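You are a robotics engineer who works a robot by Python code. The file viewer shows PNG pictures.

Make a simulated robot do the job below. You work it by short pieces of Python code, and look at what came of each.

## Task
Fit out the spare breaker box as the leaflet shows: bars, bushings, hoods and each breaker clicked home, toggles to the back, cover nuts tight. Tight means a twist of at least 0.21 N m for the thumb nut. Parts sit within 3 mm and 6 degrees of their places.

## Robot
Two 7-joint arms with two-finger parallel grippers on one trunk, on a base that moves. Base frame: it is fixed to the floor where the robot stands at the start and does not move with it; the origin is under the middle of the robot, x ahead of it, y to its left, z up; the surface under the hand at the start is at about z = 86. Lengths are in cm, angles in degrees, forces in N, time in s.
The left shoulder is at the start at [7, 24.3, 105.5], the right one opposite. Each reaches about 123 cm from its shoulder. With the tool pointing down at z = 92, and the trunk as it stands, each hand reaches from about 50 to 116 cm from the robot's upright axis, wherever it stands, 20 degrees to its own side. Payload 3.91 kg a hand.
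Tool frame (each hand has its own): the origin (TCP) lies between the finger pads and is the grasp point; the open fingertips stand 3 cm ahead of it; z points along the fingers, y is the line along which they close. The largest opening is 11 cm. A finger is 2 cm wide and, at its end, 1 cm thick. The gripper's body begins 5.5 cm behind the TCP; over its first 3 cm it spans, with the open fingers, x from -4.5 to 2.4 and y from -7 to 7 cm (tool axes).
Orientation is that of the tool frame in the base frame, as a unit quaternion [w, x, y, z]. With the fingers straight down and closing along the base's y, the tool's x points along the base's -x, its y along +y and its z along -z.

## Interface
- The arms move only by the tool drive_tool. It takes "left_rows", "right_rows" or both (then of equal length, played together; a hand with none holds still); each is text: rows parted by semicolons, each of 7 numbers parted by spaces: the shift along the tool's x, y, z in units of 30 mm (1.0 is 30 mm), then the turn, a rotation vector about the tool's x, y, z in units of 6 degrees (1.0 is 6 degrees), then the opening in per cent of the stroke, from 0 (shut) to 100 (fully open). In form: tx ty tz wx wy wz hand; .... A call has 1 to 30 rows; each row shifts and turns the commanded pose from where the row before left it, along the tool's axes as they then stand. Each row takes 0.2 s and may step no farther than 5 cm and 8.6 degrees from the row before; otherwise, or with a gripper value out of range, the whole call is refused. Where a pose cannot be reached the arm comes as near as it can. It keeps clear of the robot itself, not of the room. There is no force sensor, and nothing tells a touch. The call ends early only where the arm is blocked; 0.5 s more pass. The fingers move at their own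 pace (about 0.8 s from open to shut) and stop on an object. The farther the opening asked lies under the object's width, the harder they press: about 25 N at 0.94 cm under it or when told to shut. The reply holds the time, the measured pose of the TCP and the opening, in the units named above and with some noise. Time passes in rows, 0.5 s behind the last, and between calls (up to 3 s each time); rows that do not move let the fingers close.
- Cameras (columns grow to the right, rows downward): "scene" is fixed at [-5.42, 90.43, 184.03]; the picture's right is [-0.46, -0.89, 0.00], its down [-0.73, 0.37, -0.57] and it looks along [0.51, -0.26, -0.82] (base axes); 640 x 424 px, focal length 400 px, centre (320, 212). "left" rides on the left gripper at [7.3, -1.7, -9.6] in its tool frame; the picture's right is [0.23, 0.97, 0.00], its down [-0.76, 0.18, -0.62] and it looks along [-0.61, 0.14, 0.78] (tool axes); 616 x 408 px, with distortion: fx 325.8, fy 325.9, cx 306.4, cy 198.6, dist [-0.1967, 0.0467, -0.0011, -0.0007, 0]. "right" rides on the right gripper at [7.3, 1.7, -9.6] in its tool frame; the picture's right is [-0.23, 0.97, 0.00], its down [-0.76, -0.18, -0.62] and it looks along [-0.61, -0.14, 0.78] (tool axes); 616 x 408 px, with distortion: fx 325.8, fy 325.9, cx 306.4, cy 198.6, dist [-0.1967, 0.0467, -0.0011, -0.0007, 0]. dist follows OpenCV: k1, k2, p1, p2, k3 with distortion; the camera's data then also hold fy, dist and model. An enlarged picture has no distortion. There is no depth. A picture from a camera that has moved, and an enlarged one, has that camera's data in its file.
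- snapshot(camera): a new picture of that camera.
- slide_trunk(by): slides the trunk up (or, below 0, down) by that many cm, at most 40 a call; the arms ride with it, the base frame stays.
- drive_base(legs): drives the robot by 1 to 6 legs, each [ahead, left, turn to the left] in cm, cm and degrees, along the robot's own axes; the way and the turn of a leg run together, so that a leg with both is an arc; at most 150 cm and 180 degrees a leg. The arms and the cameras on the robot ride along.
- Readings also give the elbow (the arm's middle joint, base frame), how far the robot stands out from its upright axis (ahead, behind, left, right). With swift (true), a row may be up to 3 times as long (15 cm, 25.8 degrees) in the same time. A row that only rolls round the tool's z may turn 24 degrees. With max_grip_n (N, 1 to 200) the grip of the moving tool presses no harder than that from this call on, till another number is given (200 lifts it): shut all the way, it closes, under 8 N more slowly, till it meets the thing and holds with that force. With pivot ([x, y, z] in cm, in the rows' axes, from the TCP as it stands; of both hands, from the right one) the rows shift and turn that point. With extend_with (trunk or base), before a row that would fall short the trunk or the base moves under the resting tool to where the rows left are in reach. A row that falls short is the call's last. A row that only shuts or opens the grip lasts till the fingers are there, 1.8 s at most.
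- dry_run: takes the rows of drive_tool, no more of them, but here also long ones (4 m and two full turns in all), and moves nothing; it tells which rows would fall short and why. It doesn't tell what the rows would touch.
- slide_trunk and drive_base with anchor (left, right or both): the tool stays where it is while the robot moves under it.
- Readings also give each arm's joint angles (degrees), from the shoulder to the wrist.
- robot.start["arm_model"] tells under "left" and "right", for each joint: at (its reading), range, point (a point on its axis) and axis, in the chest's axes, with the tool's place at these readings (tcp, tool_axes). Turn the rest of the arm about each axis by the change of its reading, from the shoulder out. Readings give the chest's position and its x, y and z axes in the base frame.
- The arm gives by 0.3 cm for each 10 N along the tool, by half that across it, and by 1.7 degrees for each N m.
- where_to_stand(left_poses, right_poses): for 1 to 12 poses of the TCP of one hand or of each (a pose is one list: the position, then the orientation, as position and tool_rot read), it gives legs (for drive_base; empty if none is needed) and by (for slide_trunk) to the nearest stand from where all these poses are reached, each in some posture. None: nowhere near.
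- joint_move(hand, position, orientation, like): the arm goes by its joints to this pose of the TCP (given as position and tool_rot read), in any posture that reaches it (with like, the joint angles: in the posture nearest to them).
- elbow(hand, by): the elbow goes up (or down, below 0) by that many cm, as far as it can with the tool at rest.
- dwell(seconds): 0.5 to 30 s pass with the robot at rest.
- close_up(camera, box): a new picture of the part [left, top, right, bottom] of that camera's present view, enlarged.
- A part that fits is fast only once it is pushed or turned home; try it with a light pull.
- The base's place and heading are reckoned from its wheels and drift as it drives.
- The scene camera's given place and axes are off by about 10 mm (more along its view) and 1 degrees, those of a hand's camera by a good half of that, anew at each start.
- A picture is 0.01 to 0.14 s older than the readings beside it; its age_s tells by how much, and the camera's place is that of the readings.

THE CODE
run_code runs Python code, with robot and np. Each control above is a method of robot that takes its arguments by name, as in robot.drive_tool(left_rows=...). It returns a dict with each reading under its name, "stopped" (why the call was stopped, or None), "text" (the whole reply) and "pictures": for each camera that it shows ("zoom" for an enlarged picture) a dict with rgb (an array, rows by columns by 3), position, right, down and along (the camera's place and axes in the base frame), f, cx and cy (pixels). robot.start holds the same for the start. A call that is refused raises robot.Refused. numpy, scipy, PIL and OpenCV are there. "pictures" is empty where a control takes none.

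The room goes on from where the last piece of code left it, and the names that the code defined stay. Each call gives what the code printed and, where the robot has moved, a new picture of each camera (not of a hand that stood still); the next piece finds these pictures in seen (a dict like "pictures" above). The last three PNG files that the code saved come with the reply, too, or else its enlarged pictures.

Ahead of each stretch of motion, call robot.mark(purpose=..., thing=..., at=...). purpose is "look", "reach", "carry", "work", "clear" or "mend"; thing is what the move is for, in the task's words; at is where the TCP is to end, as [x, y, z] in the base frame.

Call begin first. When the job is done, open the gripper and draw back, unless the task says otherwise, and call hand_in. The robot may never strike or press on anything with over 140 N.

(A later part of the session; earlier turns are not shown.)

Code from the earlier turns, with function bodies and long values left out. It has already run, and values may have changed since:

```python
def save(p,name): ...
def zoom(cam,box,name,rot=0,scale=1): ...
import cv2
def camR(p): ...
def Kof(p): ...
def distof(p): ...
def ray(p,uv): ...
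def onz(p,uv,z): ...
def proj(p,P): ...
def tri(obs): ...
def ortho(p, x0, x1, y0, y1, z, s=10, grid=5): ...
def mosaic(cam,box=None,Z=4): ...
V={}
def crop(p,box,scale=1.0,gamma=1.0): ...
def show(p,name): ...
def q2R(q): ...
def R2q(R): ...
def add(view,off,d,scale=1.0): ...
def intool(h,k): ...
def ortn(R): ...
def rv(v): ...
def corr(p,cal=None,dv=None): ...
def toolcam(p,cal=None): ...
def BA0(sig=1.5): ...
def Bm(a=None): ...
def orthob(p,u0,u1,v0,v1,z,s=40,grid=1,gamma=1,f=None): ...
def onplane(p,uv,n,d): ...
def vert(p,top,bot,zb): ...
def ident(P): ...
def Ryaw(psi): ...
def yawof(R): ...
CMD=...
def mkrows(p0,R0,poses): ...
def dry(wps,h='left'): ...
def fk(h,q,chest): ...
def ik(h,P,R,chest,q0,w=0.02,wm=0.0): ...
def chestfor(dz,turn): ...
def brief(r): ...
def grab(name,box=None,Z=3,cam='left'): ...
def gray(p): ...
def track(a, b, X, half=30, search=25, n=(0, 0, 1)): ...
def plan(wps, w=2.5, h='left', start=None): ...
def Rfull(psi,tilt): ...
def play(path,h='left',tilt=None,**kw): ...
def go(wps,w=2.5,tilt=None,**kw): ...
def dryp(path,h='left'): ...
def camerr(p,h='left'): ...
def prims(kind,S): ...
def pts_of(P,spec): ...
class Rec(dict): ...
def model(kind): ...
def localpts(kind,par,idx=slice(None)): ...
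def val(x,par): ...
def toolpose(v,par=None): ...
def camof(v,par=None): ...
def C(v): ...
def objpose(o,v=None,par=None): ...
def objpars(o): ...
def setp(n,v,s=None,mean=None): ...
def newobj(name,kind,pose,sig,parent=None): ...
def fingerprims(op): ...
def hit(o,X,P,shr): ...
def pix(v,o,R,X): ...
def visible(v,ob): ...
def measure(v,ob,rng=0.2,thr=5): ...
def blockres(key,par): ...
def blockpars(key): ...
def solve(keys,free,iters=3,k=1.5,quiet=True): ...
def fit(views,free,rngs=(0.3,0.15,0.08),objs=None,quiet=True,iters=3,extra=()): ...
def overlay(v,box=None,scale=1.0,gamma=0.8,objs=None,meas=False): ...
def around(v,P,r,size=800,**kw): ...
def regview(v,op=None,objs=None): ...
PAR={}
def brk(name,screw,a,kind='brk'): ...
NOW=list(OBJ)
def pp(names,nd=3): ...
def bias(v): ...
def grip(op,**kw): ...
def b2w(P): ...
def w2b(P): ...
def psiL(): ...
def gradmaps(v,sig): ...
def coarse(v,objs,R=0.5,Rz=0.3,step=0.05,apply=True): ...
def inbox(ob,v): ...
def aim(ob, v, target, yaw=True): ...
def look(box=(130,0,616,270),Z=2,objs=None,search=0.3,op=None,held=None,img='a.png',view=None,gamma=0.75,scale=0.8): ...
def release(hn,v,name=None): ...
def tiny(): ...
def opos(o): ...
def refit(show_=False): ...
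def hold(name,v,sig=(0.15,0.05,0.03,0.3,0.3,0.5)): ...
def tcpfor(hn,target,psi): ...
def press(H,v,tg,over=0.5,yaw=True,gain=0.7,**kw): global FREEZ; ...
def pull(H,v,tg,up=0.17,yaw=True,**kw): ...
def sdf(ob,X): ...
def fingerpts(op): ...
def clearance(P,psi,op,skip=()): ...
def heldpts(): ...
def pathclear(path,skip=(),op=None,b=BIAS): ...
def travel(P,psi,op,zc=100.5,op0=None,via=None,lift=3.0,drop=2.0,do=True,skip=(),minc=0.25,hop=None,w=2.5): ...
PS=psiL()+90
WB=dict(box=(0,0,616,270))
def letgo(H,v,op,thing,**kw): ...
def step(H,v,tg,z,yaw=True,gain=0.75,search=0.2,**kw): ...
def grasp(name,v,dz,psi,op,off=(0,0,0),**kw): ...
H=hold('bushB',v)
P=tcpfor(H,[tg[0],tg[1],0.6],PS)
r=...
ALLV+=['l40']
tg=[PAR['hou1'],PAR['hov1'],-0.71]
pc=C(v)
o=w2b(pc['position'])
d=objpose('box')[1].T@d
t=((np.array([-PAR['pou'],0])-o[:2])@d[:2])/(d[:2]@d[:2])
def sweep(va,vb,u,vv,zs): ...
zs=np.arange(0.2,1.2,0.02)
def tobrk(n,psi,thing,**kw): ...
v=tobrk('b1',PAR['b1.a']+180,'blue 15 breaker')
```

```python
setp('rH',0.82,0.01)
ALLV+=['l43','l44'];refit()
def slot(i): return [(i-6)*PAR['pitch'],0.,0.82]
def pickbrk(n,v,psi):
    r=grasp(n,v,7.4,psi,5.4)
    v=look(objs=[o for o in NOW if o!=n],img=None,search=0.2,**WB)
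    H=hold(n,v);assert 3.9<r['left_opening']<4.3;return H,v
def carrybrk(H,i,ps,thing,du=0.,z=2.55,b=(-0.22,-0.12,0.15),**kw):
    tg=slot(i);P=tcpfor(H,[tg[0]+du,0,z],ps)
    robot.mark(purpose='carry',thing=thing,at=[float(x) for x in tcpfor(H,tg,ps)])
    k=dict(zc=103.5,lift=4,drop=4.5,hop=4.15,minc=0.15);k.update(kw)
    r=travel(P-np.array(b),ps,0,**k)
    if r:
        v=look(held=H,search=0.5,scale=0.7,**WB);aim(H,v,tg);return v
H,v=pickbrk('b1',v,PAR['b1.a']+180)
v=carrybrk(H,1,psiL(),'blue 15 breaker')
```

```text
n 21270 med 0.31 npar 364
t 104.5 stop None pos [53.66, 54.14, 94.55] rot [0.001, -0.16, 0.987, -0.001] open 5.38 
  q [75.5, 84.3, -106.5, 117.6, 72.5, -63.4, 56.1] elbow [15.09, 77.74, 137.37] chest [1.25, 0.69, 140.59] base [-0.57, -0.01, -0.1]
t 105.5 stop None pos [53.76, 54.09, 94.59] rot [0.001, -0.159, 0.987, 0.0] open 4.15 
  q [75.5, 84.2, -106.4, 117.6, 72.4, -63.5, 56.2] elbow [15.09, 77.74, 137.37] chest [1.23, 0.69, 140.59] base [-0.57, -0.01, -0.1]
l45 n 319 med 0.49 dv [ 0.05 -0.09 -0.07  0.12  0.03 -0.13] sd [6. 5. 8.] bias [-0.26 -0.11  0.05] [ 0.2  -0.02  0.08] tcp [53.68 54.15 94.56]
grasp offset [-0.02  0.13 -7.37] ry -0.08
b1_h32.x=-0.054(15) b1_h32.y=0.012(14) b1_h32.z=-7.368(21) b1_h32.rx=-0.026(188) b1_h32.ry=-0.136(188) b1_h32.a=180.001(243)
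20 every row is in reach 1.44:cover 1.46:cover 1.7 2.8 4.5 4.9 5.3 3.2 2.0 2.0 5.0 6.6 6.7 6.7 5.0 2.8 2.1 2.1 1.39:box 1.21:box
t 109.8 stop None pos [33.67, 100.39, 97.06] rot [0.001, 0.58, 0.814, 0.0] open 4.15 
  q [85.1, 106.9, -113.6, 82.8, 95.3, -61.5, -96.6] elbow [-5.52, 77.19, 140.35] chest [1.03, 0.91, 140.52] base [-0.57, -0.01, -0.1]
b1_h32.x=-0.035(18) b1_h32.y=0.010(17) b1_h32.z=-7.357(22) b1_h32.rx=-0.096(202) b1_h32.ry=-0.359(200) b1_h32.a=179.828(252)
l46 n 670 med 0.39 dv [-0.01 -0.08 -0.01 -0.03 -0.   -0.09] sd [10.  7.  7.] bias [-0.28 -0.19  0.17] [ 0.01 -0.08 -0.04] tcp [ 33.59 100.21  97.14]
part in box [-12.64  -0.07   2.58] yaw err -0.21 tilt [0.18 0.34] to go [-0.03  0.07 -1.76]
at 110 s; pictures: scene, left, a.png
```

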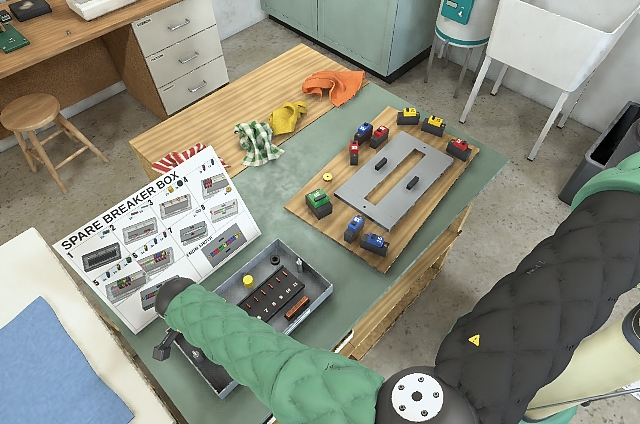

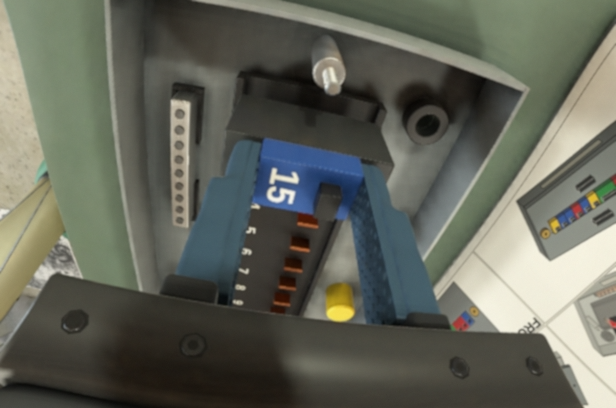

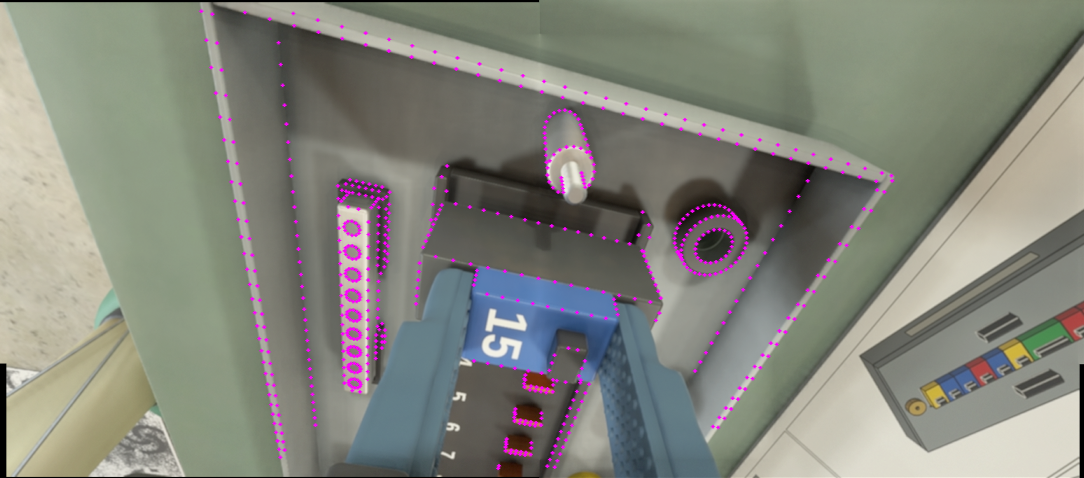

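```python
ALLV+=['l46'];refit();tg=slot(1)
v=step(H,v,tg,2.0,**WB)
if np.linalg.norm(inbox(H,v)[0][:2]-tg[:2])<0.09:
    robot.mark(purpose='work',thing='blue 15 breaker',at=[float(x) for x in tcpfor(H,tg,psiL())])
    v=press(H,v,tg,0.45,**WB)
show(around(v,objpose(H,v)[0]+[0,0,2.0],5.5,600,gamma=0.6),'a.png')
```

```text
n 21940 med 0.31 npar 380
part in box [-12.65  -0.07   2.59] yaw err -0.24 tilt [0.18 0.34] to go [-0.01  0.05 -0.59]
t 110.7 stop None pos [33.63, 100.32, 96.52] rot [0.001, 0.58, 0.814, 0.0] open 4.15 
  q [84.9, 106.4, -114.3, 82.3, 95.7, -60.8, -96.7] elbow [-5.05, 77.05, 140.02] chest [1.05, 0.91, 140.52] base [-0.57, -0.01, -0.1]
b1_h32.x=-0.028(17) b1_h32.y=0.018(16) b1_h32.z=-7.356(22) b1_h32.rx=-0.076(194) b1_h32.ry=-0.335(193) b1_h32.a=179.807(246)
l47 n 664 med 0.35 dv [-0.04 -0.14  0.16 -0.04 -0.04 -0.05] sd [9. 7. 7.] bias [-0.18 -0.16  0.06] [ 0.04 -0.06 -0.16] tcp [ 33.73 100.27  96.45]
part in box [-12.66   0.07   1.9 ] yaw err -0.23 tilt [0.15 0.35] to go [-0.01 -0.07 -1.08]
part in box [-12.66   0.07   1.9 ] yaw err -0.23 tilt [0.15 0.35] to go [-0.01 -0.05 -1.08]
t 111.8 stop None pos [33.56, 100.26, 95.47] rot [0.0, 0.58, 0.815, 0.0] open 4.15 
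  q [84.4, 105.4, -115.6, 81.4, 96.5, -59.3, -97.0] elbow [-4.35, 77.13, 139.72] chest [0.85, 0.84, 140.45] base [-0.57, -0.01, -0.1]
b1_h32.x=-0.025(17) b1_h32.y=0.030(16) b1_h32.z=-7.337(31) b1_h32.rx=-0.034(198) b1_h32.ry=-0.186(208) b1_h32.a=179.848(252)
l48 n 653 med 0.36 dv [-0.   -0.06 -0.02  0.01  0.02  0.01] sd [8. 6. 6.] bias [-0.19 -0.14  0.5 ] [ 0.07  0.11 -0.26] tcp [ 33.67 100.27  95.35]
part in box [-12.7   -0.02   0.82] yaw err -0.17 tilt [-0.05  0.29] to go [ 0.03  0.02 -0.  ]
force ~14 N
at 112 s; pictures: scene, left, a.png
```

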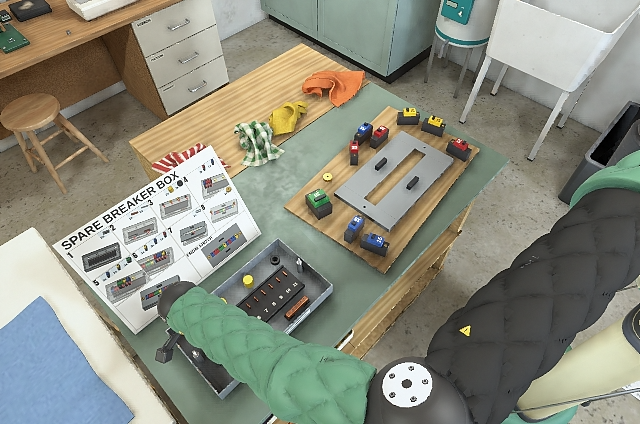

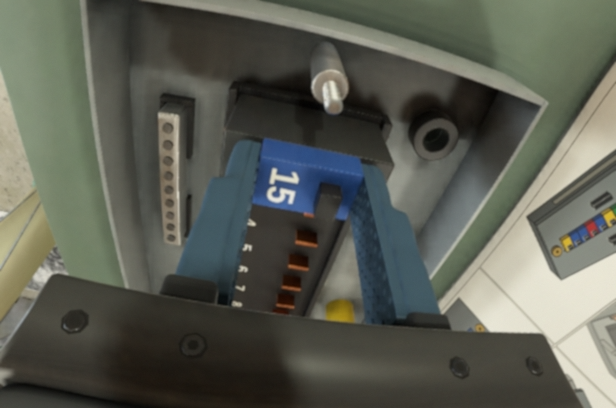

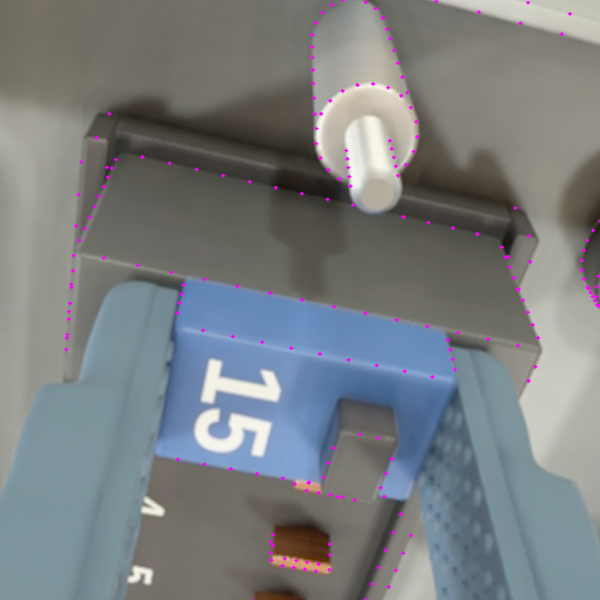

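```python
def check(H,v,tg,thing,op=5.4,up=0.25):
    z0=toolpose(v)[0][2];v=pull(H,v,tg,up=up,**WB)
    if toolpose(v)[0][2]-z0>0.04: print('CAME LOOSE');return None,v
    B,v=letgo(H,v,op,thing,**WB);ALLV.append(v);return B,v
B,v=check(H,v,tg,'blue 15 breaker')
if B: v=tobrk('r1',PAR['r1.a']+180,'red 20 breaker')
```

```text
t 112.6 stop None pos [33.56, 100.26, 95.47] rot [0.0, 0.58, 0.814, 0.0] open 4.15 
  q [84.3, 105.7, -115.2, 81.9, 96.3, -59.5, -96.7] elbow [-4.17, 77.24, 140.15] chest [1.01, 1.0, 140.44] base [-0.57, -0.01, -0.1]
b1_h32.x=-0.026(17) b1_h32.y=0.030(16) b1_h32.z=-7.336(31) b1_h32.rx=-0.034(198) b1_h32.ry=-0.187(210) b1_h32.a=179.847(253)
l49 n 650 med 0.37 dv [ 0.   -0.07 -0.03  0.02  0.01  0.01] sd [8. 6. 6.] bias [-0.19 -0.14 -0.19] [ 0.05  0.11 -0.26] tcp [ 33.67 100.27  95.35]
part in box [-12.7   -0.02   0.82] yaw err -0.18 tilt [-0.06  0.27] to go [ 0.03  0.02 -0.  ]
hand rose -0.000 of 0.25
t 113.4 stop None pos [33.64, 100.16, 95.76] rot [-0.002, 0.577, 0.816, -0.001] open 5.46 
  q [84.3, 105.7, -115.0, 81.8, 96.3, -59.8, -96.4] elbow [-4.17, 77.24, 140.15] chest [0.78, 0.87, 140.46] base [-0.57, -0.01, -0.1]
l50 n 640 med 0.35 dv [-0.09 -0.12  0.04  0.03 -0.05 -0.05] sd [6. 6. 6.] bias [-0.19 -0.24  0.21] [0.02 0.11 0.22] tcp [ 33.67 100.17  95.75]
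b1_b.x=-12.688(16) b1_b.y=-0.013(8) b1_b.z=0.819(27) b1_b.a=0.011(253) box.x=37.785(27) box.y=88.243(25) box.z=87.195(39) box.a=-70.978(38)
hand sprang up 0.392
23 every row is in reach 0.49:b1_b 0.64:b1_b 2.3 4.1 6.2 8.3 8.0 7.8 6.1 5.4 6.2 7.4 5.3 5.1 5.0 5.0 7.0 6.2 4.7 3.3 1.9 1.26:r1 0.99:r1
t 118.2 stop None pos [73.68, 38.21, 96.42] rot [0.0, 0.853, 0.521, -0.001] open 5.46 
  q [82.0, 58.5, -106.3, 102.1, 80.0, -68.1, -70.8] elbow [37.91, 68.6, 135.41] chest [1.38, 0.61, 140.68] base [-0.57, -0.01, -0.1]
l51 n 354 med 0.47 dv [-0.1   0.03 -0.08  0.04  0.14 -0.15] sd [ 7. 10. 12.] bias [-0.27 -0.14 -0.06] [-0.07  0.12 -0.21] tcp [73.54 38.18 96.35]
at 118 s; pictures: scene, left, a.png
```

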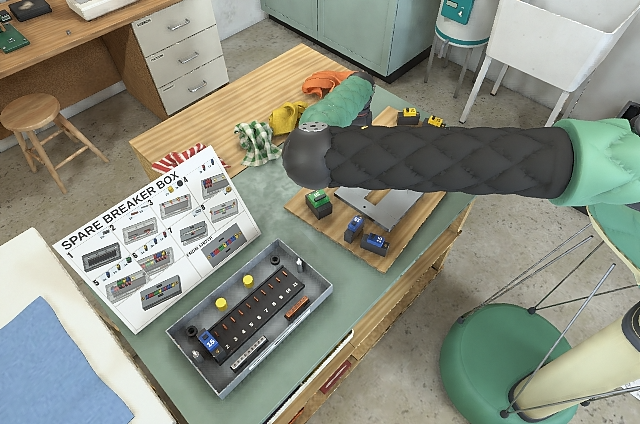

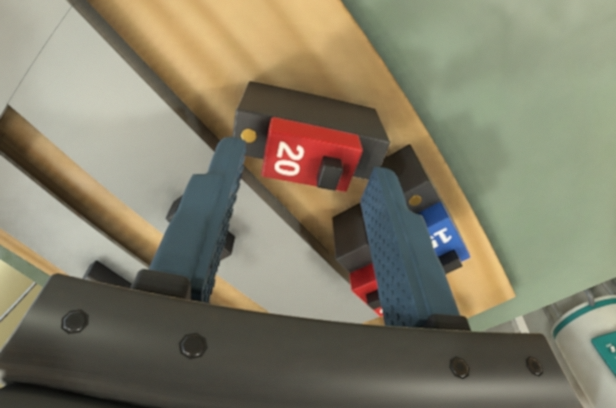

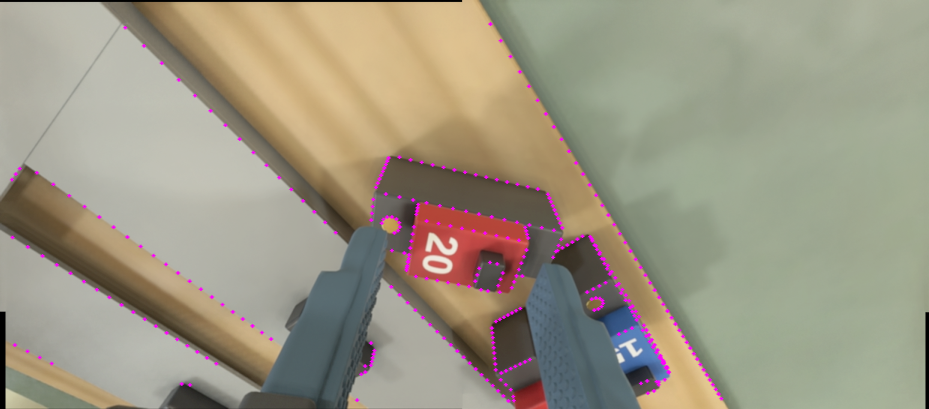

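```python
ALLV+=[v];refit()
H,v=pickbrk('r1',v,PAR['r1.a']+180)
v=carrybrk(H,2,psiL(),'red 20 breaker',du=0.4,z=2.7,zc=104,drop=5.0)
```

```text
n 22933 med 0.31 npar 396
t 119.2 stop None pos [73.79, 38.24, 94.58] rot [0.0, 0.853, 0.522, -0.001] open 5.46 
  q [80.6, 57.9, -106.4, 101.0, 79.3, -66.9, -71.0] elbow [38.23, 68.23, 134.68] chest [1.4, 0.6, 140.68] base [-0.57, -0.01, -0.1]
t 120.4 stop None pos [73.79, 38.2, 94.63] rot [0.001, 0.853, 0.522, 0.001] open 4.12 
  q [80.5, 57.9, -106.3, 101.0, 79.1, -66.9, -70.8] elbow [37.96, 68.3, 134.65] chest [1.38, 0.61, 140.68] base [-0.57, -0.01, -0.1]
l52 n 203 med 0.49 dv [-0.14 -0.06 -0.19 -0.01  0.04 -0.04] sd [11. 16. 15.] bias [-0.19 -0.14 -0.11] [-0.14 -0.01 -0.11] tcp [73.73 38.23 94.46]
grasp offset [ 0.02  0.03 -7.27] ry -0.11
r1_h34.x=-0.056(15) r1_h34.y=0.034(15) r1_h34.z=-7.309(22) r1_h34.rx=0.028(195) r1_h34.ry=-0.109(182) r1_h34.a=-179.958(245)
25 every row is in reach 1.8 1.8 1.8 3.7 6.7 8.2 6.3 3.7 3.2 3.2 3.3 5.5 5.4 3.7 4.2 6.1 6.4 6.9 6.0 3.0 1.04:b1_b 0.54:b1_b 0.55:b1_b 0.55:b1_b 0.55:b1_b
t 125.7 stop None pos [34.74, 97.32, 97.28] rot [0.001, 0.581, 0.814, 0.0] open 4.12 
  q [86.1, 107.6, -113.5, 86.9, 92.7, -62.5, -92.5] elbow [-6.09, 76.54, 139.65] chest [0.86, 0.83, 140.2] base [-0.57, -0.01, -0.1]
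r1_h34.x=-0.078(23) r1_h34.y=0.021(16) r1_h34.z=-7.305(22) r1_h34.rx=-0.132(197) r1_h34.ry=-0.084(251) r1_h34.a=-180.209(269)
l53 n 820 med 0.38 dv [ 0.03 -0.02  0.03 -0.05 -0.04 -0.15] sd [7. 6. 6.] bias [-0.17 -0.26  0.23] [-0.02 -0.03 -0.07] tcp [34.68 97.38 97.29]
part in box [-9.57  0.01  2.78] yaw err -0.27 tilt [0.15 0.06] to go [-0.57 -0.01 -1.96]
at 126 s; pictures: scene, left, a.png
```

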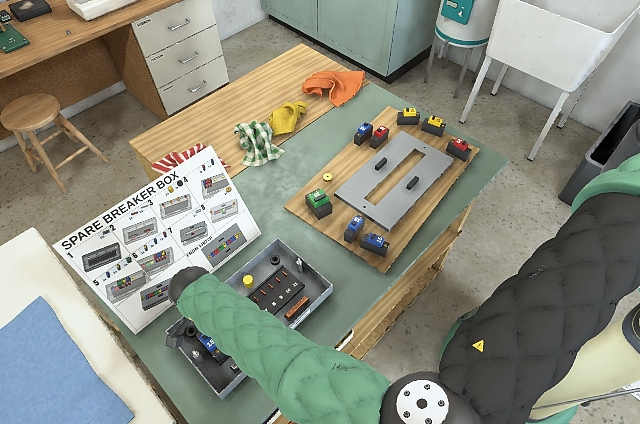

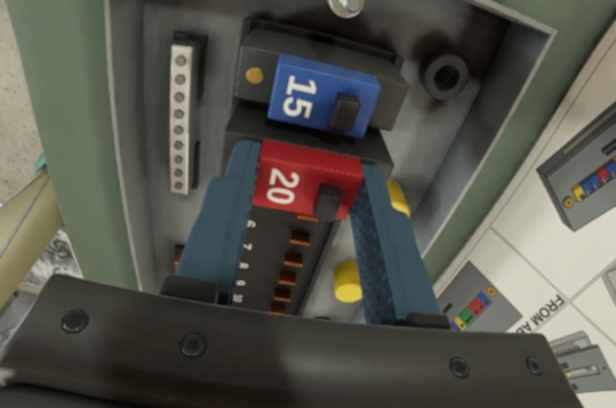

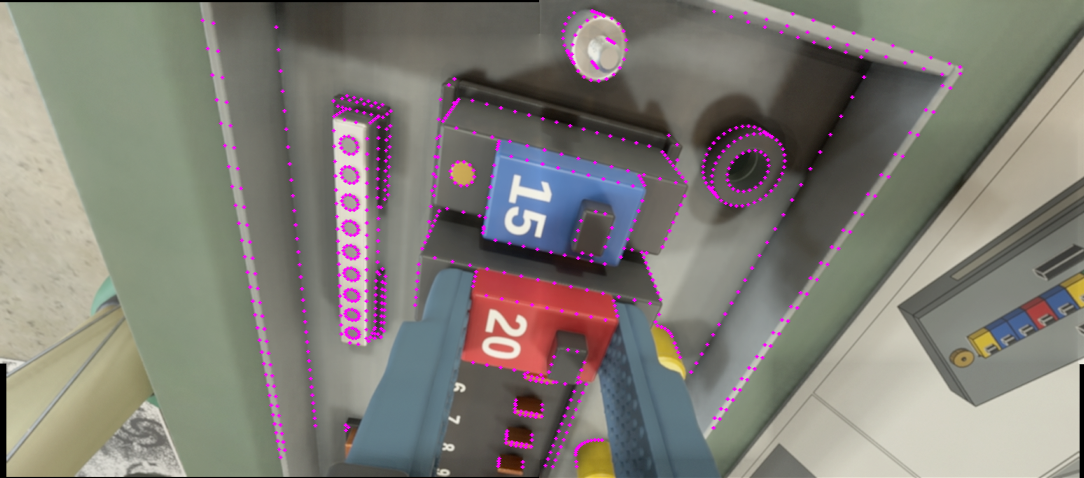

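```python
def seat(H,v,i,ps,thing,over=0.45,gain=0.88):
    tg=slot(i);ALLV.append(v);refit()
    v=step(H,v,tg,2.1,gain=gain,**WB)
    if np.linalg.norm(inbox(H,v)[0][:2]-tg[:2])>0.16: print('NOT CENTRED');return None,v
    robot.mark(purpose='work',thing=thing,at=[float(x) for x in tcpfor(H,tg,ps)])
    v=press(H,v,tg,over,gain=0.8,**WB)
    show(around(v,objpose(H,v)[0]+[0,0,4.0],5.5,400,gamma=0.6),'b.png')
    if abs(inbox(H,v)[0][2]-tg[2])>0.1: print('NOT DOWN');return None,v
    return check(H,v,tg,thing,up=0.2)
B,v=seat(H,v,2,psiL(),'red 20 breaker')
print(PAR['r3.a'])
if B: v=tobrk('r3',PAR['r3.a'],'red 20 breaker')
```

```text
n 23753 med 0.31 npar 408
part in box [-9.56  0.02  2.76] yaw err -0.21 tilt [0.12 0.11] to go [-0.51 -0.01 -0.66]
t 126.6 stop None pos [34.52, 97.89, 96.62] rot [0.001, 0.581, 0.814, -0.001] open 4.12 
  q [86.0, 107.1, -114.3, 85.9, 93.4, -61.7, -93.3] elbow [-5.92, 76.9, 139.92] chest [0.88, 0.83, 140.2] base [-0.57, -0.01, -0.1]
r1_h34.x=-0.072(27) r1_h34.y=0.024(19) r1_h34.z=-7.289(22) r1_h34.rx=-0.084(220) r1_h34.ry=-0.158(269) r1_h34.a=-180.105(278)
l54 n 801 med 0.35 dv [ 0.06 -0.02 -0.06 -0.06 -0.06 -0.06] sd [6. 6. 5.] bias [-0.15 -0.3   0.14] [-0.04  0.08 -0.18] tcp [34.52 97.81 96.54]
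part in box [-10.03  -0.01   2.01] yaw err -0.18 tilt [-0.    0.15] to go [-0.11  0.01 -1.19]
part in box [-10.03  -0.01   2.01] yaw err -0.18 tilt [-0.    0.15] to go [-0.09  0.01 -1.19]
t 127.9 stop None pos [34.37, 97.97, 95.47] rot [0.002, 0.581, 0.814, 0.0] open 4.12 
  q [85.6, 106.1, -115.9, 84.6, 94.6, -59.7, -93.9] elbow [-4.98, 76.84, 139.6] chest [0.83, 0.6, 140.33] base [-0.57, -0.01, -0.1]
r1_h34.x=-0.052(25) r1_h34.y=0.054(22) r1_h34.z=-7.268(36) r1_h34.rx=0.040(234) r1_h34.ry=0.083(237) r1_h34.a=-179.770(320)
l55 n 745 med 0.39 dv [ 0.01 -0.13 -0.01  0.02  0.01 -0.08] sd [6. 5. 5.] bias [-0.18 -0.29  0.59] [-0.05 -0.17 -0.24] tcp [34.48 97.91 95.35]
part in box [-10.15  -0.02   0.84] yaw err 0.19 tilt [ 0.11 -0.18] to go [ 0.01  0.02 -0.02]
force ~15 N
t 128.6 stop None pos [34.38, 97.97, 95.47] rot [0.002, 0.581, 0.814, 0.0] open 4.12 
  q [85.4, 106.4, -115.4, 85.2, 94.2, -59.9, -93.6] elbow [-5.01, 77.3, 139.85] chest [1.01, 0.84, 140.22] base [-0.57, -0.01, -0.1]
r1_h34.x=-0.051(25) r1_h34.y=0.055(22) r1_h34.z=-7.265(36) r1_h34.rx=0.038(234) r1_h34.ry=0.092(237) r1_h34.a=-179.754(317)
l56 n 745 med 0.39 dv [ 0.02 -0.13 -0.01  0.02  0.02 -0.08] sd [6. 5. 5.] bias [-0.17 -0.29 -0.06] [-0.06 -0.15 -0.23] tcp [34.48 97.91 95.35]
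part in box [-10.15  -0.02   0.84] yaw err 0.21 tilt [ 0.09 -0.2 ] to go [ 0.01  0.02 -0.02]
hand rose -0.000 of 0.20
t 129.8 stop None pos [34.54, 97.96, 95.48] rot [0.001, 0.581, 0.814, -0.001] open 5.43 
  q [85.4, 106.4, -115.3, 85.2, 94.2, -60.0, -93.6] elbow [-5.01, 77.3, 139.63] chest [1.02, 0.83, 140.25] base [-0.57, -0.01, -0.1]
l57 n 700 med 0.40 dv [ 0.09 -0.15  0.05  0.03 -0.03 -0.09] sd [5. 5. 5.] bias [-0.18 -0.27  0.04] [-0.09 -0.1  -0.24] tcp [34.47 97.93 95.45]
r1_b.x=-10.176(29) r1_b.y=-0.016(11) r1_b.z=0.852(40) r1_b.a=0.388(327) box.x=37.787(24) box.y=88.251(23) box.z=87.237(37) box.a=-70.978(35)
hand sprang up 0.105
108.96007906135122
28 every row is in reach 0.46:r1_b 0.50:r1_b 2.0 3.5 6.0 9.4 9.3 6.2 4.4 4.4 6.0 7.5 5.3 5.1 5.6 7.5 10.0 9.0 8.3 8.2 8.2 9.7 7.5 5.0 3.5 1.9 1.25:r3 0.99:r3
t 135.7 stop None pos [58.72, 6.4, 96.57] rot [0.001, 0.58, 0.814, 0.0] open 5.43 
  q [78.3, 36.8, -106.4, 119.4, 69.2, -74.9, 16.0] elbow [51.12, 53.87, 130.54] chest [1.53, 0.18, 140.67] base [-0.57, -0.01, -0.1]
l58 n 381 med 0.48 dv [-0.03  0.03 -0.03 -0.04  0.15 -0.02] sd [ 8. 12. 15.] bias [-0.02 -0.2   0.05] [-0.02  0.17  0.13] tcp [58.77  6.41 96.5 ]
at 136 s; pictures: scene, left, b.png, a.png
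```

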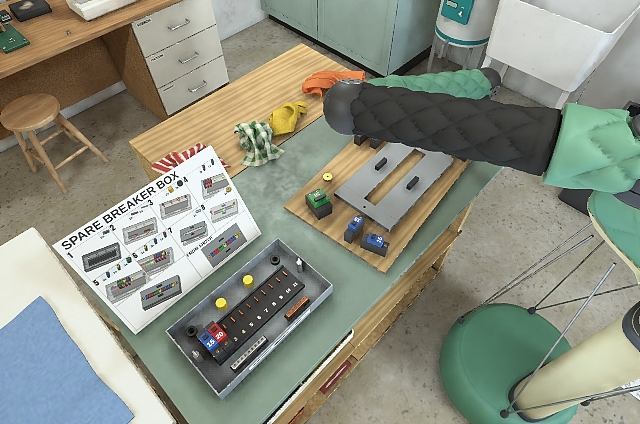

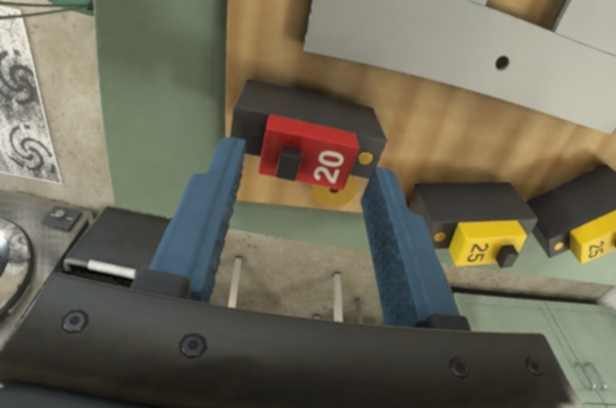

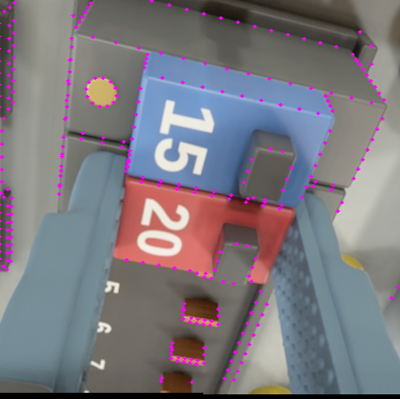

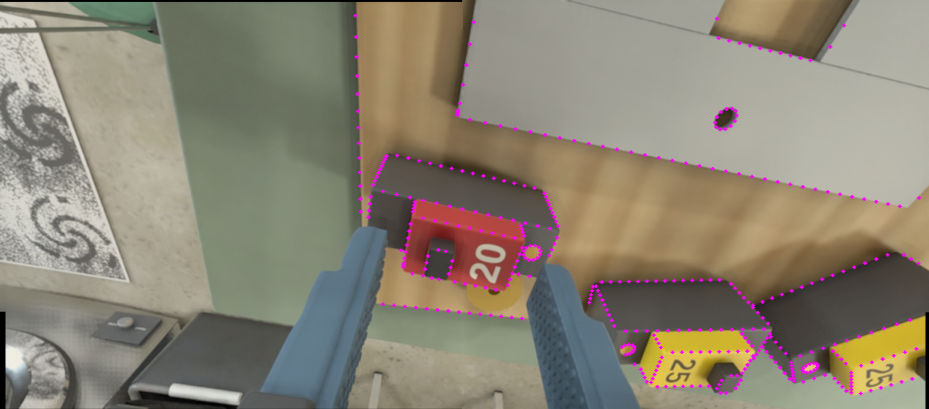

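```python
Pn=onz(C(v),(494/0.6,292/0.6),PAR['ztray']+PAR['nh']);print(Pn)
newobj('nutB','nut',[Pn[0],Pn[1],'ztray',0,0,0],[.3,.3,0,0,0,0]);NOW.append('nutB');V[v]['objs'].append('nutB')
fit([v],lambda n:n.startswith('nutB.'),(0.2,0.1),objs=['nutB']);pp(objpars('nutB'))
ALLV+=[v];refit()
WMAX=[8.3]
def plan(wps,w=2.5,h='left',start=None):
    c=start or CMD[h]; X=[np.r_[c['p'],c['psi'],c['g']]];T=[0.]
    for wp in wps:
        x=np.r_[wp[0],wp[1],wp[2]/11*100]; v=wp[3] if len(wp)>3 and wp[3] else 4.7
        d=x-X[-1]; dt=max(np.linalg.norm(d[:3])/v,abs(d[3])/WMAX[0],abs(d[4])/30,wp[4] if len(wp)>4 else 0,1e-3)
        X.append(x);T.append(T[-1]+dt)
    X=np.array(X);T=np.array(T);N=int(np.ceil(T[-1]+w-1e-6));tot=T[-1]+w;out=[]
    for i in range(1,N+1):
        t=tot*i/N; ts=t-w*(np.arange(40)+.5)/40
        out.append([np.interp(ts,T,X[:,k]).mean() for k in range(5)])
    out=np.array(out);out[-1]=X[-1];return out
H,v=pickbrk('r3',v,PAR['r3.a'])
WMAX[0]=9.6
try: v=carrybrk(H,3,psiL()+180,'red 20 breaker',du=0.35,z=2.7,zc=103.5,drop=4.5,b=(-0.18,-0.24,0.15))
except robot.Refused as e: print('refused',e)
WMAX[0]=8.3
```

```text
[62.74  3.43 88.71]
nutB.x=62.648(21) nutB.y=3.544(22) ztray=87.217(37)
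n 24866 med 0.32 npar 426
t 136.7 stop None pos [58.69, 6.42, 94.44] rot [0.001, 0.58, 0.814, 0.0] open 5.43 
  q [77.7, 36.3, -107.6, 118.4, 68.0, -73.6, 16.1] elbow [51.18, 53.69, 129.81] chest [1.51, 0.32, 140.3] base [-0.57, -0.01, -0.1]
t 137.9 stop None pos [58.68, 6.44, 94.45] rot [0.0, 0.58, 0.814, 0.0] open 4.15 
  q [77.6, 36.3, -107.6, 118.4, 68.0, -73.7, 16.1] elbow [51.18, 53.69, 129.81] chest [1.51, 0.31, 140.3] base [-0.57, -0.01, -0.1]
l59 n 217 med 0.47 dv [ 0.1  -0.08 -0.01 -0.08  0.09  0.  ] sd [12. 13. 15.] bias [-0.05 -0.23 -0.04] [0.22 0.19 0.27] tcp [58.69  6.46 94.45]
grasp offset [ 0.02 -0.04 -7.27] ry 0.27
r3_h37.x=-0.014(21) r3_h37.y=0.008(15) r3_h37.z=-7.265(22) r3_h37.rx=-0.126(190) r3_h37.ry=-0.025(231) r3_h37.a=0.042(272)
28 every row is in reach 1.6 1.6 2.9 5.3 7.0 7.7 6.5 5.9 5.9 5.9 6.5 5.1 3.1 2.7 2.7 3.1 4.3 2.3 2.2 3.5 7.2 7.1 3.6 1.22:r1_b 0.38:r1_b 0.37:r1_b 0.37:r1_b 0.37:r1_b
refused row 6 steps farther than a row can; nothing moved
at 138 s; pictures: scene, left, 559_zoom.png, 560_zoom.png, 561_zoom.png
```

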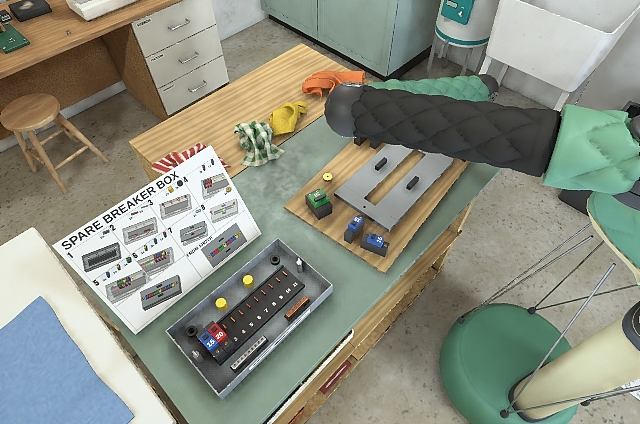

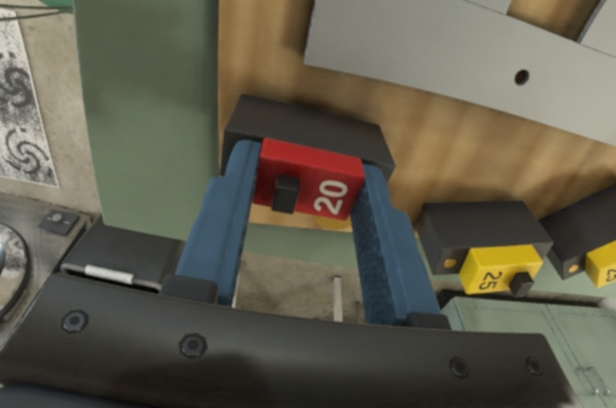

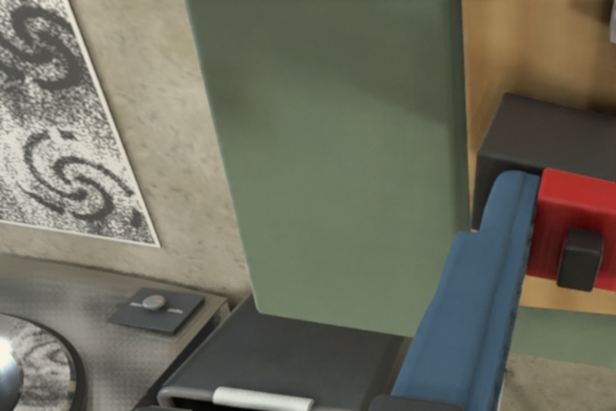

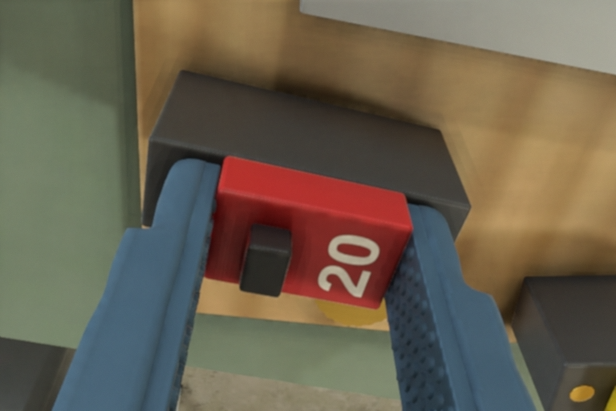

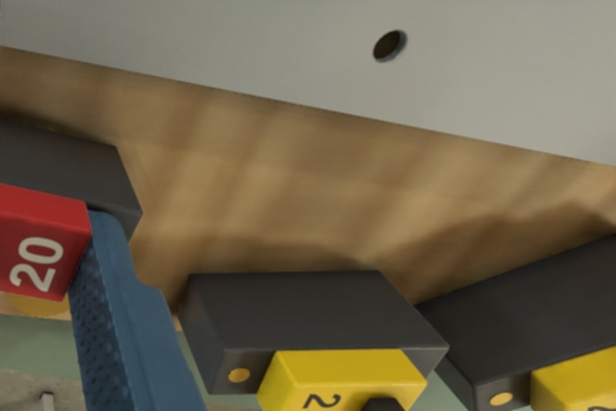

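```python
WMAX[0]=8.55
v=carrybrk(H,3,psiL()+180,'red 20 breaker',du=0.35,z=2.7,zc=103.2,drop=4.3,b=(-0.18,-0.24,0.15),w=2.3)
```

```text
30 every row is in reach 1.6 1.6 2.9 5.3 6.9 7.4 6.9 5.6 5.6 5.6 5.7 6.8 4.5 2.8 2.4 2.4 2.4 5.0 3.0 1.9 1.9 4.3 7.0 7.0 3.7 1.29:r1_b 0.39:r1_b 0.37:r1_b 0.37:r1_b 0.37:r1_b
t 144.2 stop None pos [35.25, 94.95, 97.17] rot [0.001, 0.815, -0.579, 0.001] open 4.15 
  q [81.6, 107.3, -110.8, 90.0, 92.8, -60.7, 90.7] elbow [-5.82, 76.88, 140.69] chest [0.95, 0.89, 140.21] base [-0.57, -0.01, -0.1]
r3_h37.x=0.009(18) r3_h37.y=0.025(16) r3_h37.z=-7.255(23) r3_h37.rx=-0.008(190) r3_h37.ry=-0.058(195) r3_h37.a=-0.086(261)
l60 n 756 med 0.39 dv [ 0.06  0.04  0.05  0.05 -0.12 -0.14] sd [10.  8.  5.] bias [-0.34 -0.25  0.08] [-0.21 -0.09  0.13] tcp [35.26 95.1  97.1 ]
part in box [-7.25 -0.13  2.64] yaw err 0.05 tilt [ 0.01 -0.28] to go [-0.35  0.13 -1.82]
at 144 s; pictures: scene, left, a.png
```

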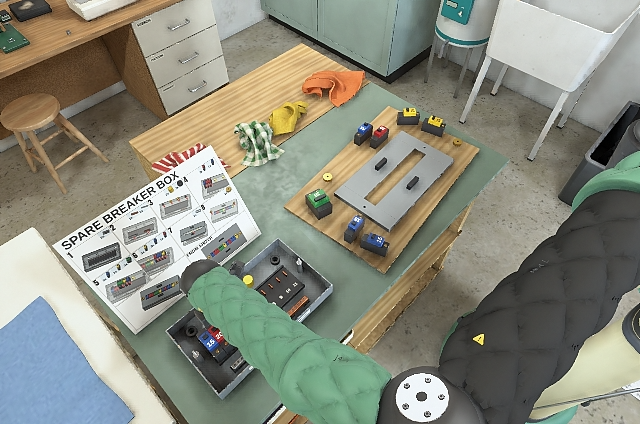

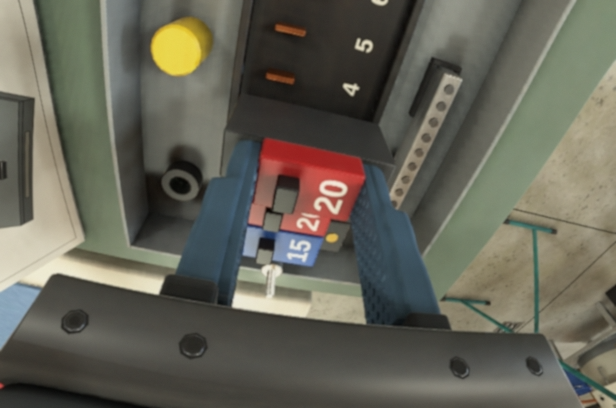

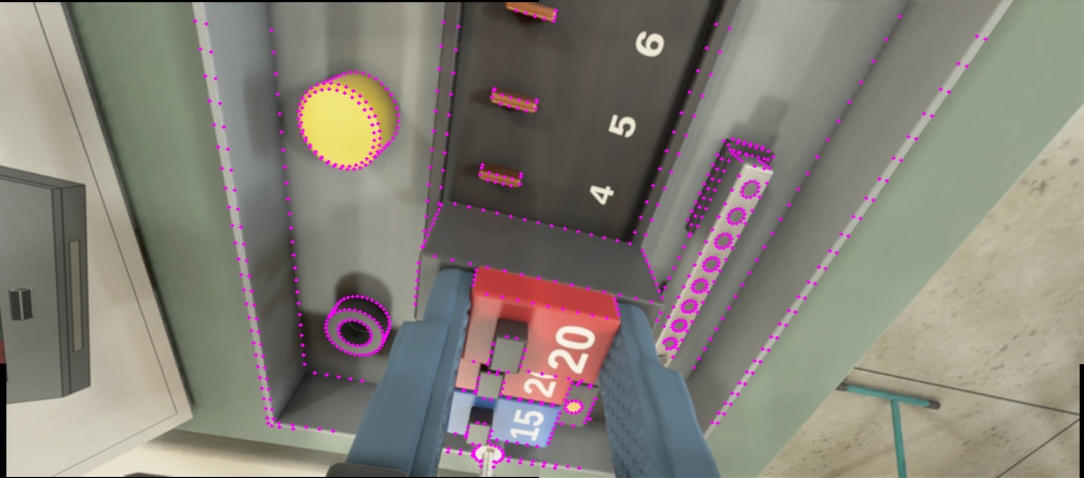

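```python
B,v=seat(H,v,3,psiL()+180,'red 20 breaker')
if B: v=tobrk('gr',PAR['gr.a']+180,'green 30 breaker')
```

```text
n 25622 med 0.32 npar 438
part in box [-7.24 -0.13  2.65] yaw err 0.06 tilt [ 0.   -0.25] to go [-0.32  0.12 -0.55]
t 145.1 stop None pos [35.46, 95.56, 96.53] rot [0.001, 0.815, -0.579, 0.001] open 4.15 
  q [81.5, 106.8, -111.4, 89.1, 93.2, -60.0, 90.2] elbow [-5.22, 76.59, 140.94] chest [0.97, 0.91, 140.2] base [-0.57, -0.01, -0.1]
r3_h37.x=0.010(19) r3_h37.y=0.017(16) r3_h37.z=-7.253(23) r3_h37.rx=-0.082(197) r3_h37.ry=-0.005(204) r3_h37.a=-0.067(271)
l61 n 759 med 0.37 dv [-0.02 -0.01 -0.11 -0.02 -0.1  -0.12] sd [8. 8. 5.] bias [-0.29 -0.15  0.  ] [-0.19 -0.11  0.18] tcp [35.31 95.53 96.47]
part in box [-7.64  0.06  2.03] yaw err 0.08 tilt [-0.03 -0.22] to go [ 0.04 -0.06 -1.21]
part in box [-7.64  0.06  2.03] yaw err 0.08 tilt [-0.03 -0.22] to go [ 0.03 -0.05 -1.21]
t 146.3 stop None pos [35.17, 95.4, 95.17] rot [-0.001, 0.816, -0.578, 0.0] open 4.15 
  q [80.9, 105.9, -112.6, 88.3, 93.7, -58.1, 90.1] elbow [-4.44, 77.32, 140.84] chest [0.92, 0.78, 140.22] base [-0.57, -0.01, -0.1]
r3_h37.x=0.006(20) r3_h37.y=0.024(17) r3_h37.z=-7.223(31) r3_h37.rx=-0.091(198) r3_h37.ry=0.204(238) r3_h37.a=-0.009(295)
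l62 n 701 med 0.34 dv [ 0.02  0.11 -0.03 -0.02 -0.11 -0.12] sd [8. 7. 5.] bias [-0.3  -0.17  0.41] [ 0.04 -0.15  0.25] tcp [35.26 95.47 95.22]
part in box [-7.64  0.02  0.81] yaw err 0.16 tilt [0.06 0.19] to go [ 0.03 -0.02  0.01]
force ~14 N
t 147.1 stop None pos [35.18, 95.41, 95.17] rot [0.0, 0.816, -0.578, 0.001] open 4.15 
  q [80.7, 106.2, -112.3, 88.7, 93.5, -58.3, 90.4] elbow [-4.84, 76.92, 141.07] chest [0.9, 0.95, 140.09] base [-0.57, -0.01, -0.1]
r3_h37.x=0.010(20) r3_h37.y=0.023(17) r3_h37.z=-7.215(31) r3_h37.rx=-0.098(197) r3_h37.ry=0.230(238) r3_h37.a=-0.070(293)
l63 n 693 med 0.34 dv [ 0.03  0.11 -0.03 -0.01 -0.11 -0.12] sd [8. 7. 5.] bias [-0.3  -0.16 -0.2 ] [ 0.01 -0.14  0.25] tcp [35.26 95.48 95.22]
part in box [-7.63  0.01  0.81] yaw err 0.10 tilt [0.04 0.19] to go [ 0.03 -0.01  0.01]
hand rose -0.000 of 0.20
t 148.6 stop None pos [35.31, 95.38, 95.57] rot [0.0, 0.816, -0.578, 0.001] open 5.43 
  q [80.7, 106.3, -112.1, 88.8, 93.5, -58.5, 90.4] elbow [-5.2, 77.08, 140.84] chest [0.99, 0.87, 140.14] base [-0.57, -0.01, -0.1]
l64 n 678 med 0.38 dv [ 0.04  0.07 -0.03 -0.11 -0.01 -0.03] sd [6. 6. 5.] bias [-0.31 -0.23  0.01] [-0.07 -0.11  0.25] tcp [35.26 95.41 95.43]
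r3_b.x=-7.635(20) r3_b.y=-0.000(9) r3_b.z=0.792(30) r3_b.a=0.058(319) box.x=37.780(23) box.y=88.256(22) box.z=87.190(36) box.a=-70.970(32)
hand sprang up 0.207
16 every row is in reach 0.44:r3_b 0.55:r3_b 2.3 4.1 6.5 8.2 7.1 4.9 5.0 6.5 6.4 4.9 3.8 2.0 1.25:gr 0.98:gr
t 152.2 stop None pos [60.15, 58.05, 96.46] rot [-0.002, 0.741, -0.672, -0.001] open 5.43 
  q [77.2, 81.5, -103.7, 109.2, 78.1, -65.6, 126.3] elbow [18.0, 77.48, 137.36] chest [1.23, 0.7, 140.74] base [-0.57, -0.01, -0.1]
l65 n 326 med 0.30 dv [-0.15  0.05 -0.03  0.12  0.05 -0.04] sd [ 8. 11. 10.] bias [-0.21 -0.16  0.  ] [ 0.2  -0.05  0.41] tcp [59.9  58.13 96.4 ]
at 152 s; pictures: scene, left, b.png, a.png
```

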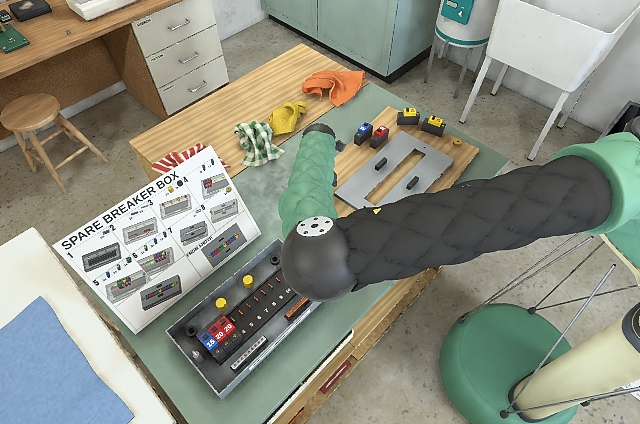

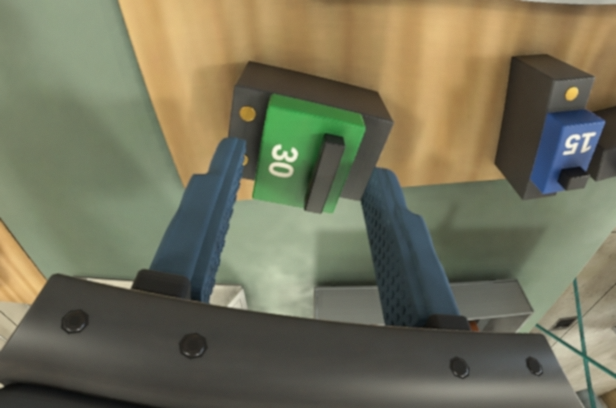

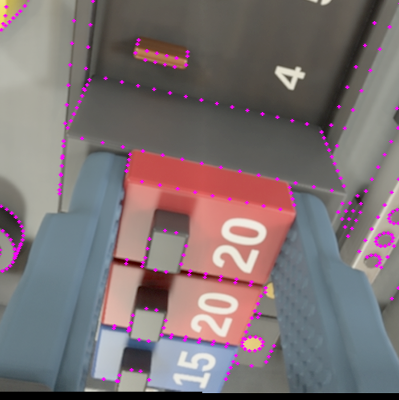

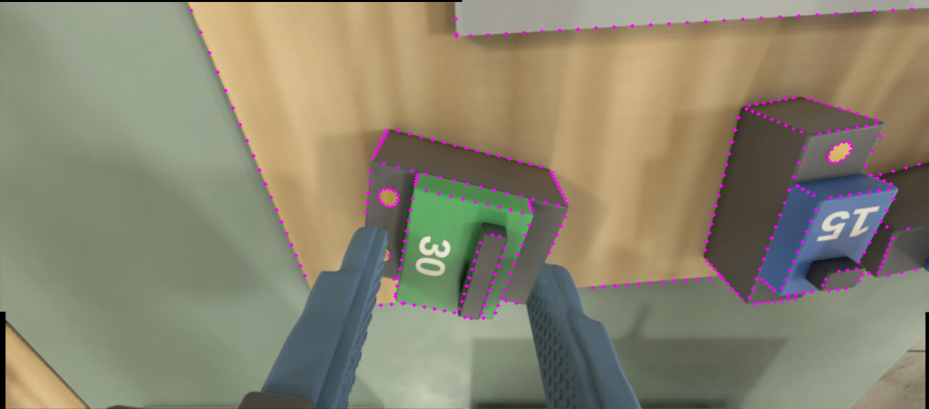

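```python
TB=np.array([-0.18,-0.15,0.03]);BIAS=TB
def grasp(name,v,dz,psi,op,off=(0,0,0),**kw):
    b,br=bias(v);b=0.7*b+0.3*TB;P=opos(name)+[0,0,dz]+np.array(off)-b;c=CMD['left'];ps=psi-br[2]*0.5;h=c['p'][2]-P[2]
    go([(P+[0,0,h*0.55],ps,op,1.6),(P,ps,op,1.3)],w=1.5)
    return grip(0,**kw)
def tobrk(n,psi,thing,**kw):
    G=opos(n);robot.mark(purpose='reach',thing=thing,at=[float(G[0]),float(G[1]),float(G[2]+7.4)])
    r=travel(G+[0,0,9.3]-TB,psi,5.4,zc=101.3,**kw)
    if r: return look(search=0.4,scale=0.5,**WB)
ALLV+=[v];refit()
H,v=pickbrk('gr',v,PAR['gr.a']+180)
v=carrybrk(H,4.5,psiL(),'green 30 breaker',du=0.35,z=2.7,zc=103.5,drop=4.5,b=(-0.25,-0.22,0.06))
```

```text
n 26627 med 0.32 npar 454
t 153.3 stop None pos [60.13, 58.06, 94.7] rot [-0.002, 0.738, -0.675, 0.001] open 5.43 
  q [81.4, 80.6, -109.7, 108.4, 78.3, -63.6, 126.0] elbow [18.95, 76.97, 137.17] chest [1.33, 0.6, 140.22] base [-0.57, -0.01, -0.1]
t 154.5 stop None pos [60.14, 58.15, 94.57] rot [0.0, 0.738, -0.674, -0.001] open 4.15 
  q [81.3, 80.7, -109.6, 108.3, 78.4, -63.6, 125.8] elbow [18.95, 76.97, 137.17] chest [1.37, 0.6, 140.21] base [-0.57, -0.01, -0.1]
l66 n 171 med 0.32 dv [-0.06  0.07 -0.08  0.09  0.03  0.08] sd [17. 13. 10.] bias [-0.12 -0.13  0.02] [0.05 0.18 0.13] tcp [60.09 58.25 94.58]
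grasp offset [ 0.03 -0.06 -7.41] ry -0.06
gr_h39.x=0.033(13) gr_h39.y=0.028(15) gr_h39.z=-7.411(18) gr_h39.rx=0.033(174) gr_h39.ry=-0.089(161) gr_h39.a=-179.976(176)
28 every row is in reach 4.2 4.2 4.8 6.8 8.6 8.7 8.5 7.0 5.9 5.4 4.7 4.2 3.9 3.2 2.8 2.7 3.9 4.9 6.2 6.4 5.6 4.2 2.7 1.21:r3_b 0.42:r3_b 0.42:r3_b 0.42:r3_b 0.42:r3_b
t 160.4 stop None pos [36.73, 91.6, 97.32] rot [-0.001, 0.577, 0.816, 0.0] open 4.15 
  q [82.8, 107.4, -111.2, 94.4, 89.7, -61.4, -83.8] elbow [-6.0, 76.84, 140.93] chest [0.94, 0.85, 140.48] base [-0.57, -0.01, -0.1]
gr_h39.x=0.011(19) gr_h39.y=0.019(16) gr_h39.z=-7.409(19) gr_h39.rx=-0.082(187) gr_h39.ry=0.182(199) gr_h39.a=-179.819(194)
l67 n 810 med 0.32 dv [ 0.05 -0.08  0.14 -0.03 -0.02  0.  ] sd [7. 5. 6.] bias [-0.18 -0.33  0.1 ] [0.08 0.04 0.38] tcp [36.76 91.38 97.35]
part in box [-3.31  0.03  2.74] yaw err 0.56 tilt [ 0.06 -0.09] to go [-0.49 -0.03 -1.92]
at 160 s; pictures: scene, left, a.png
```

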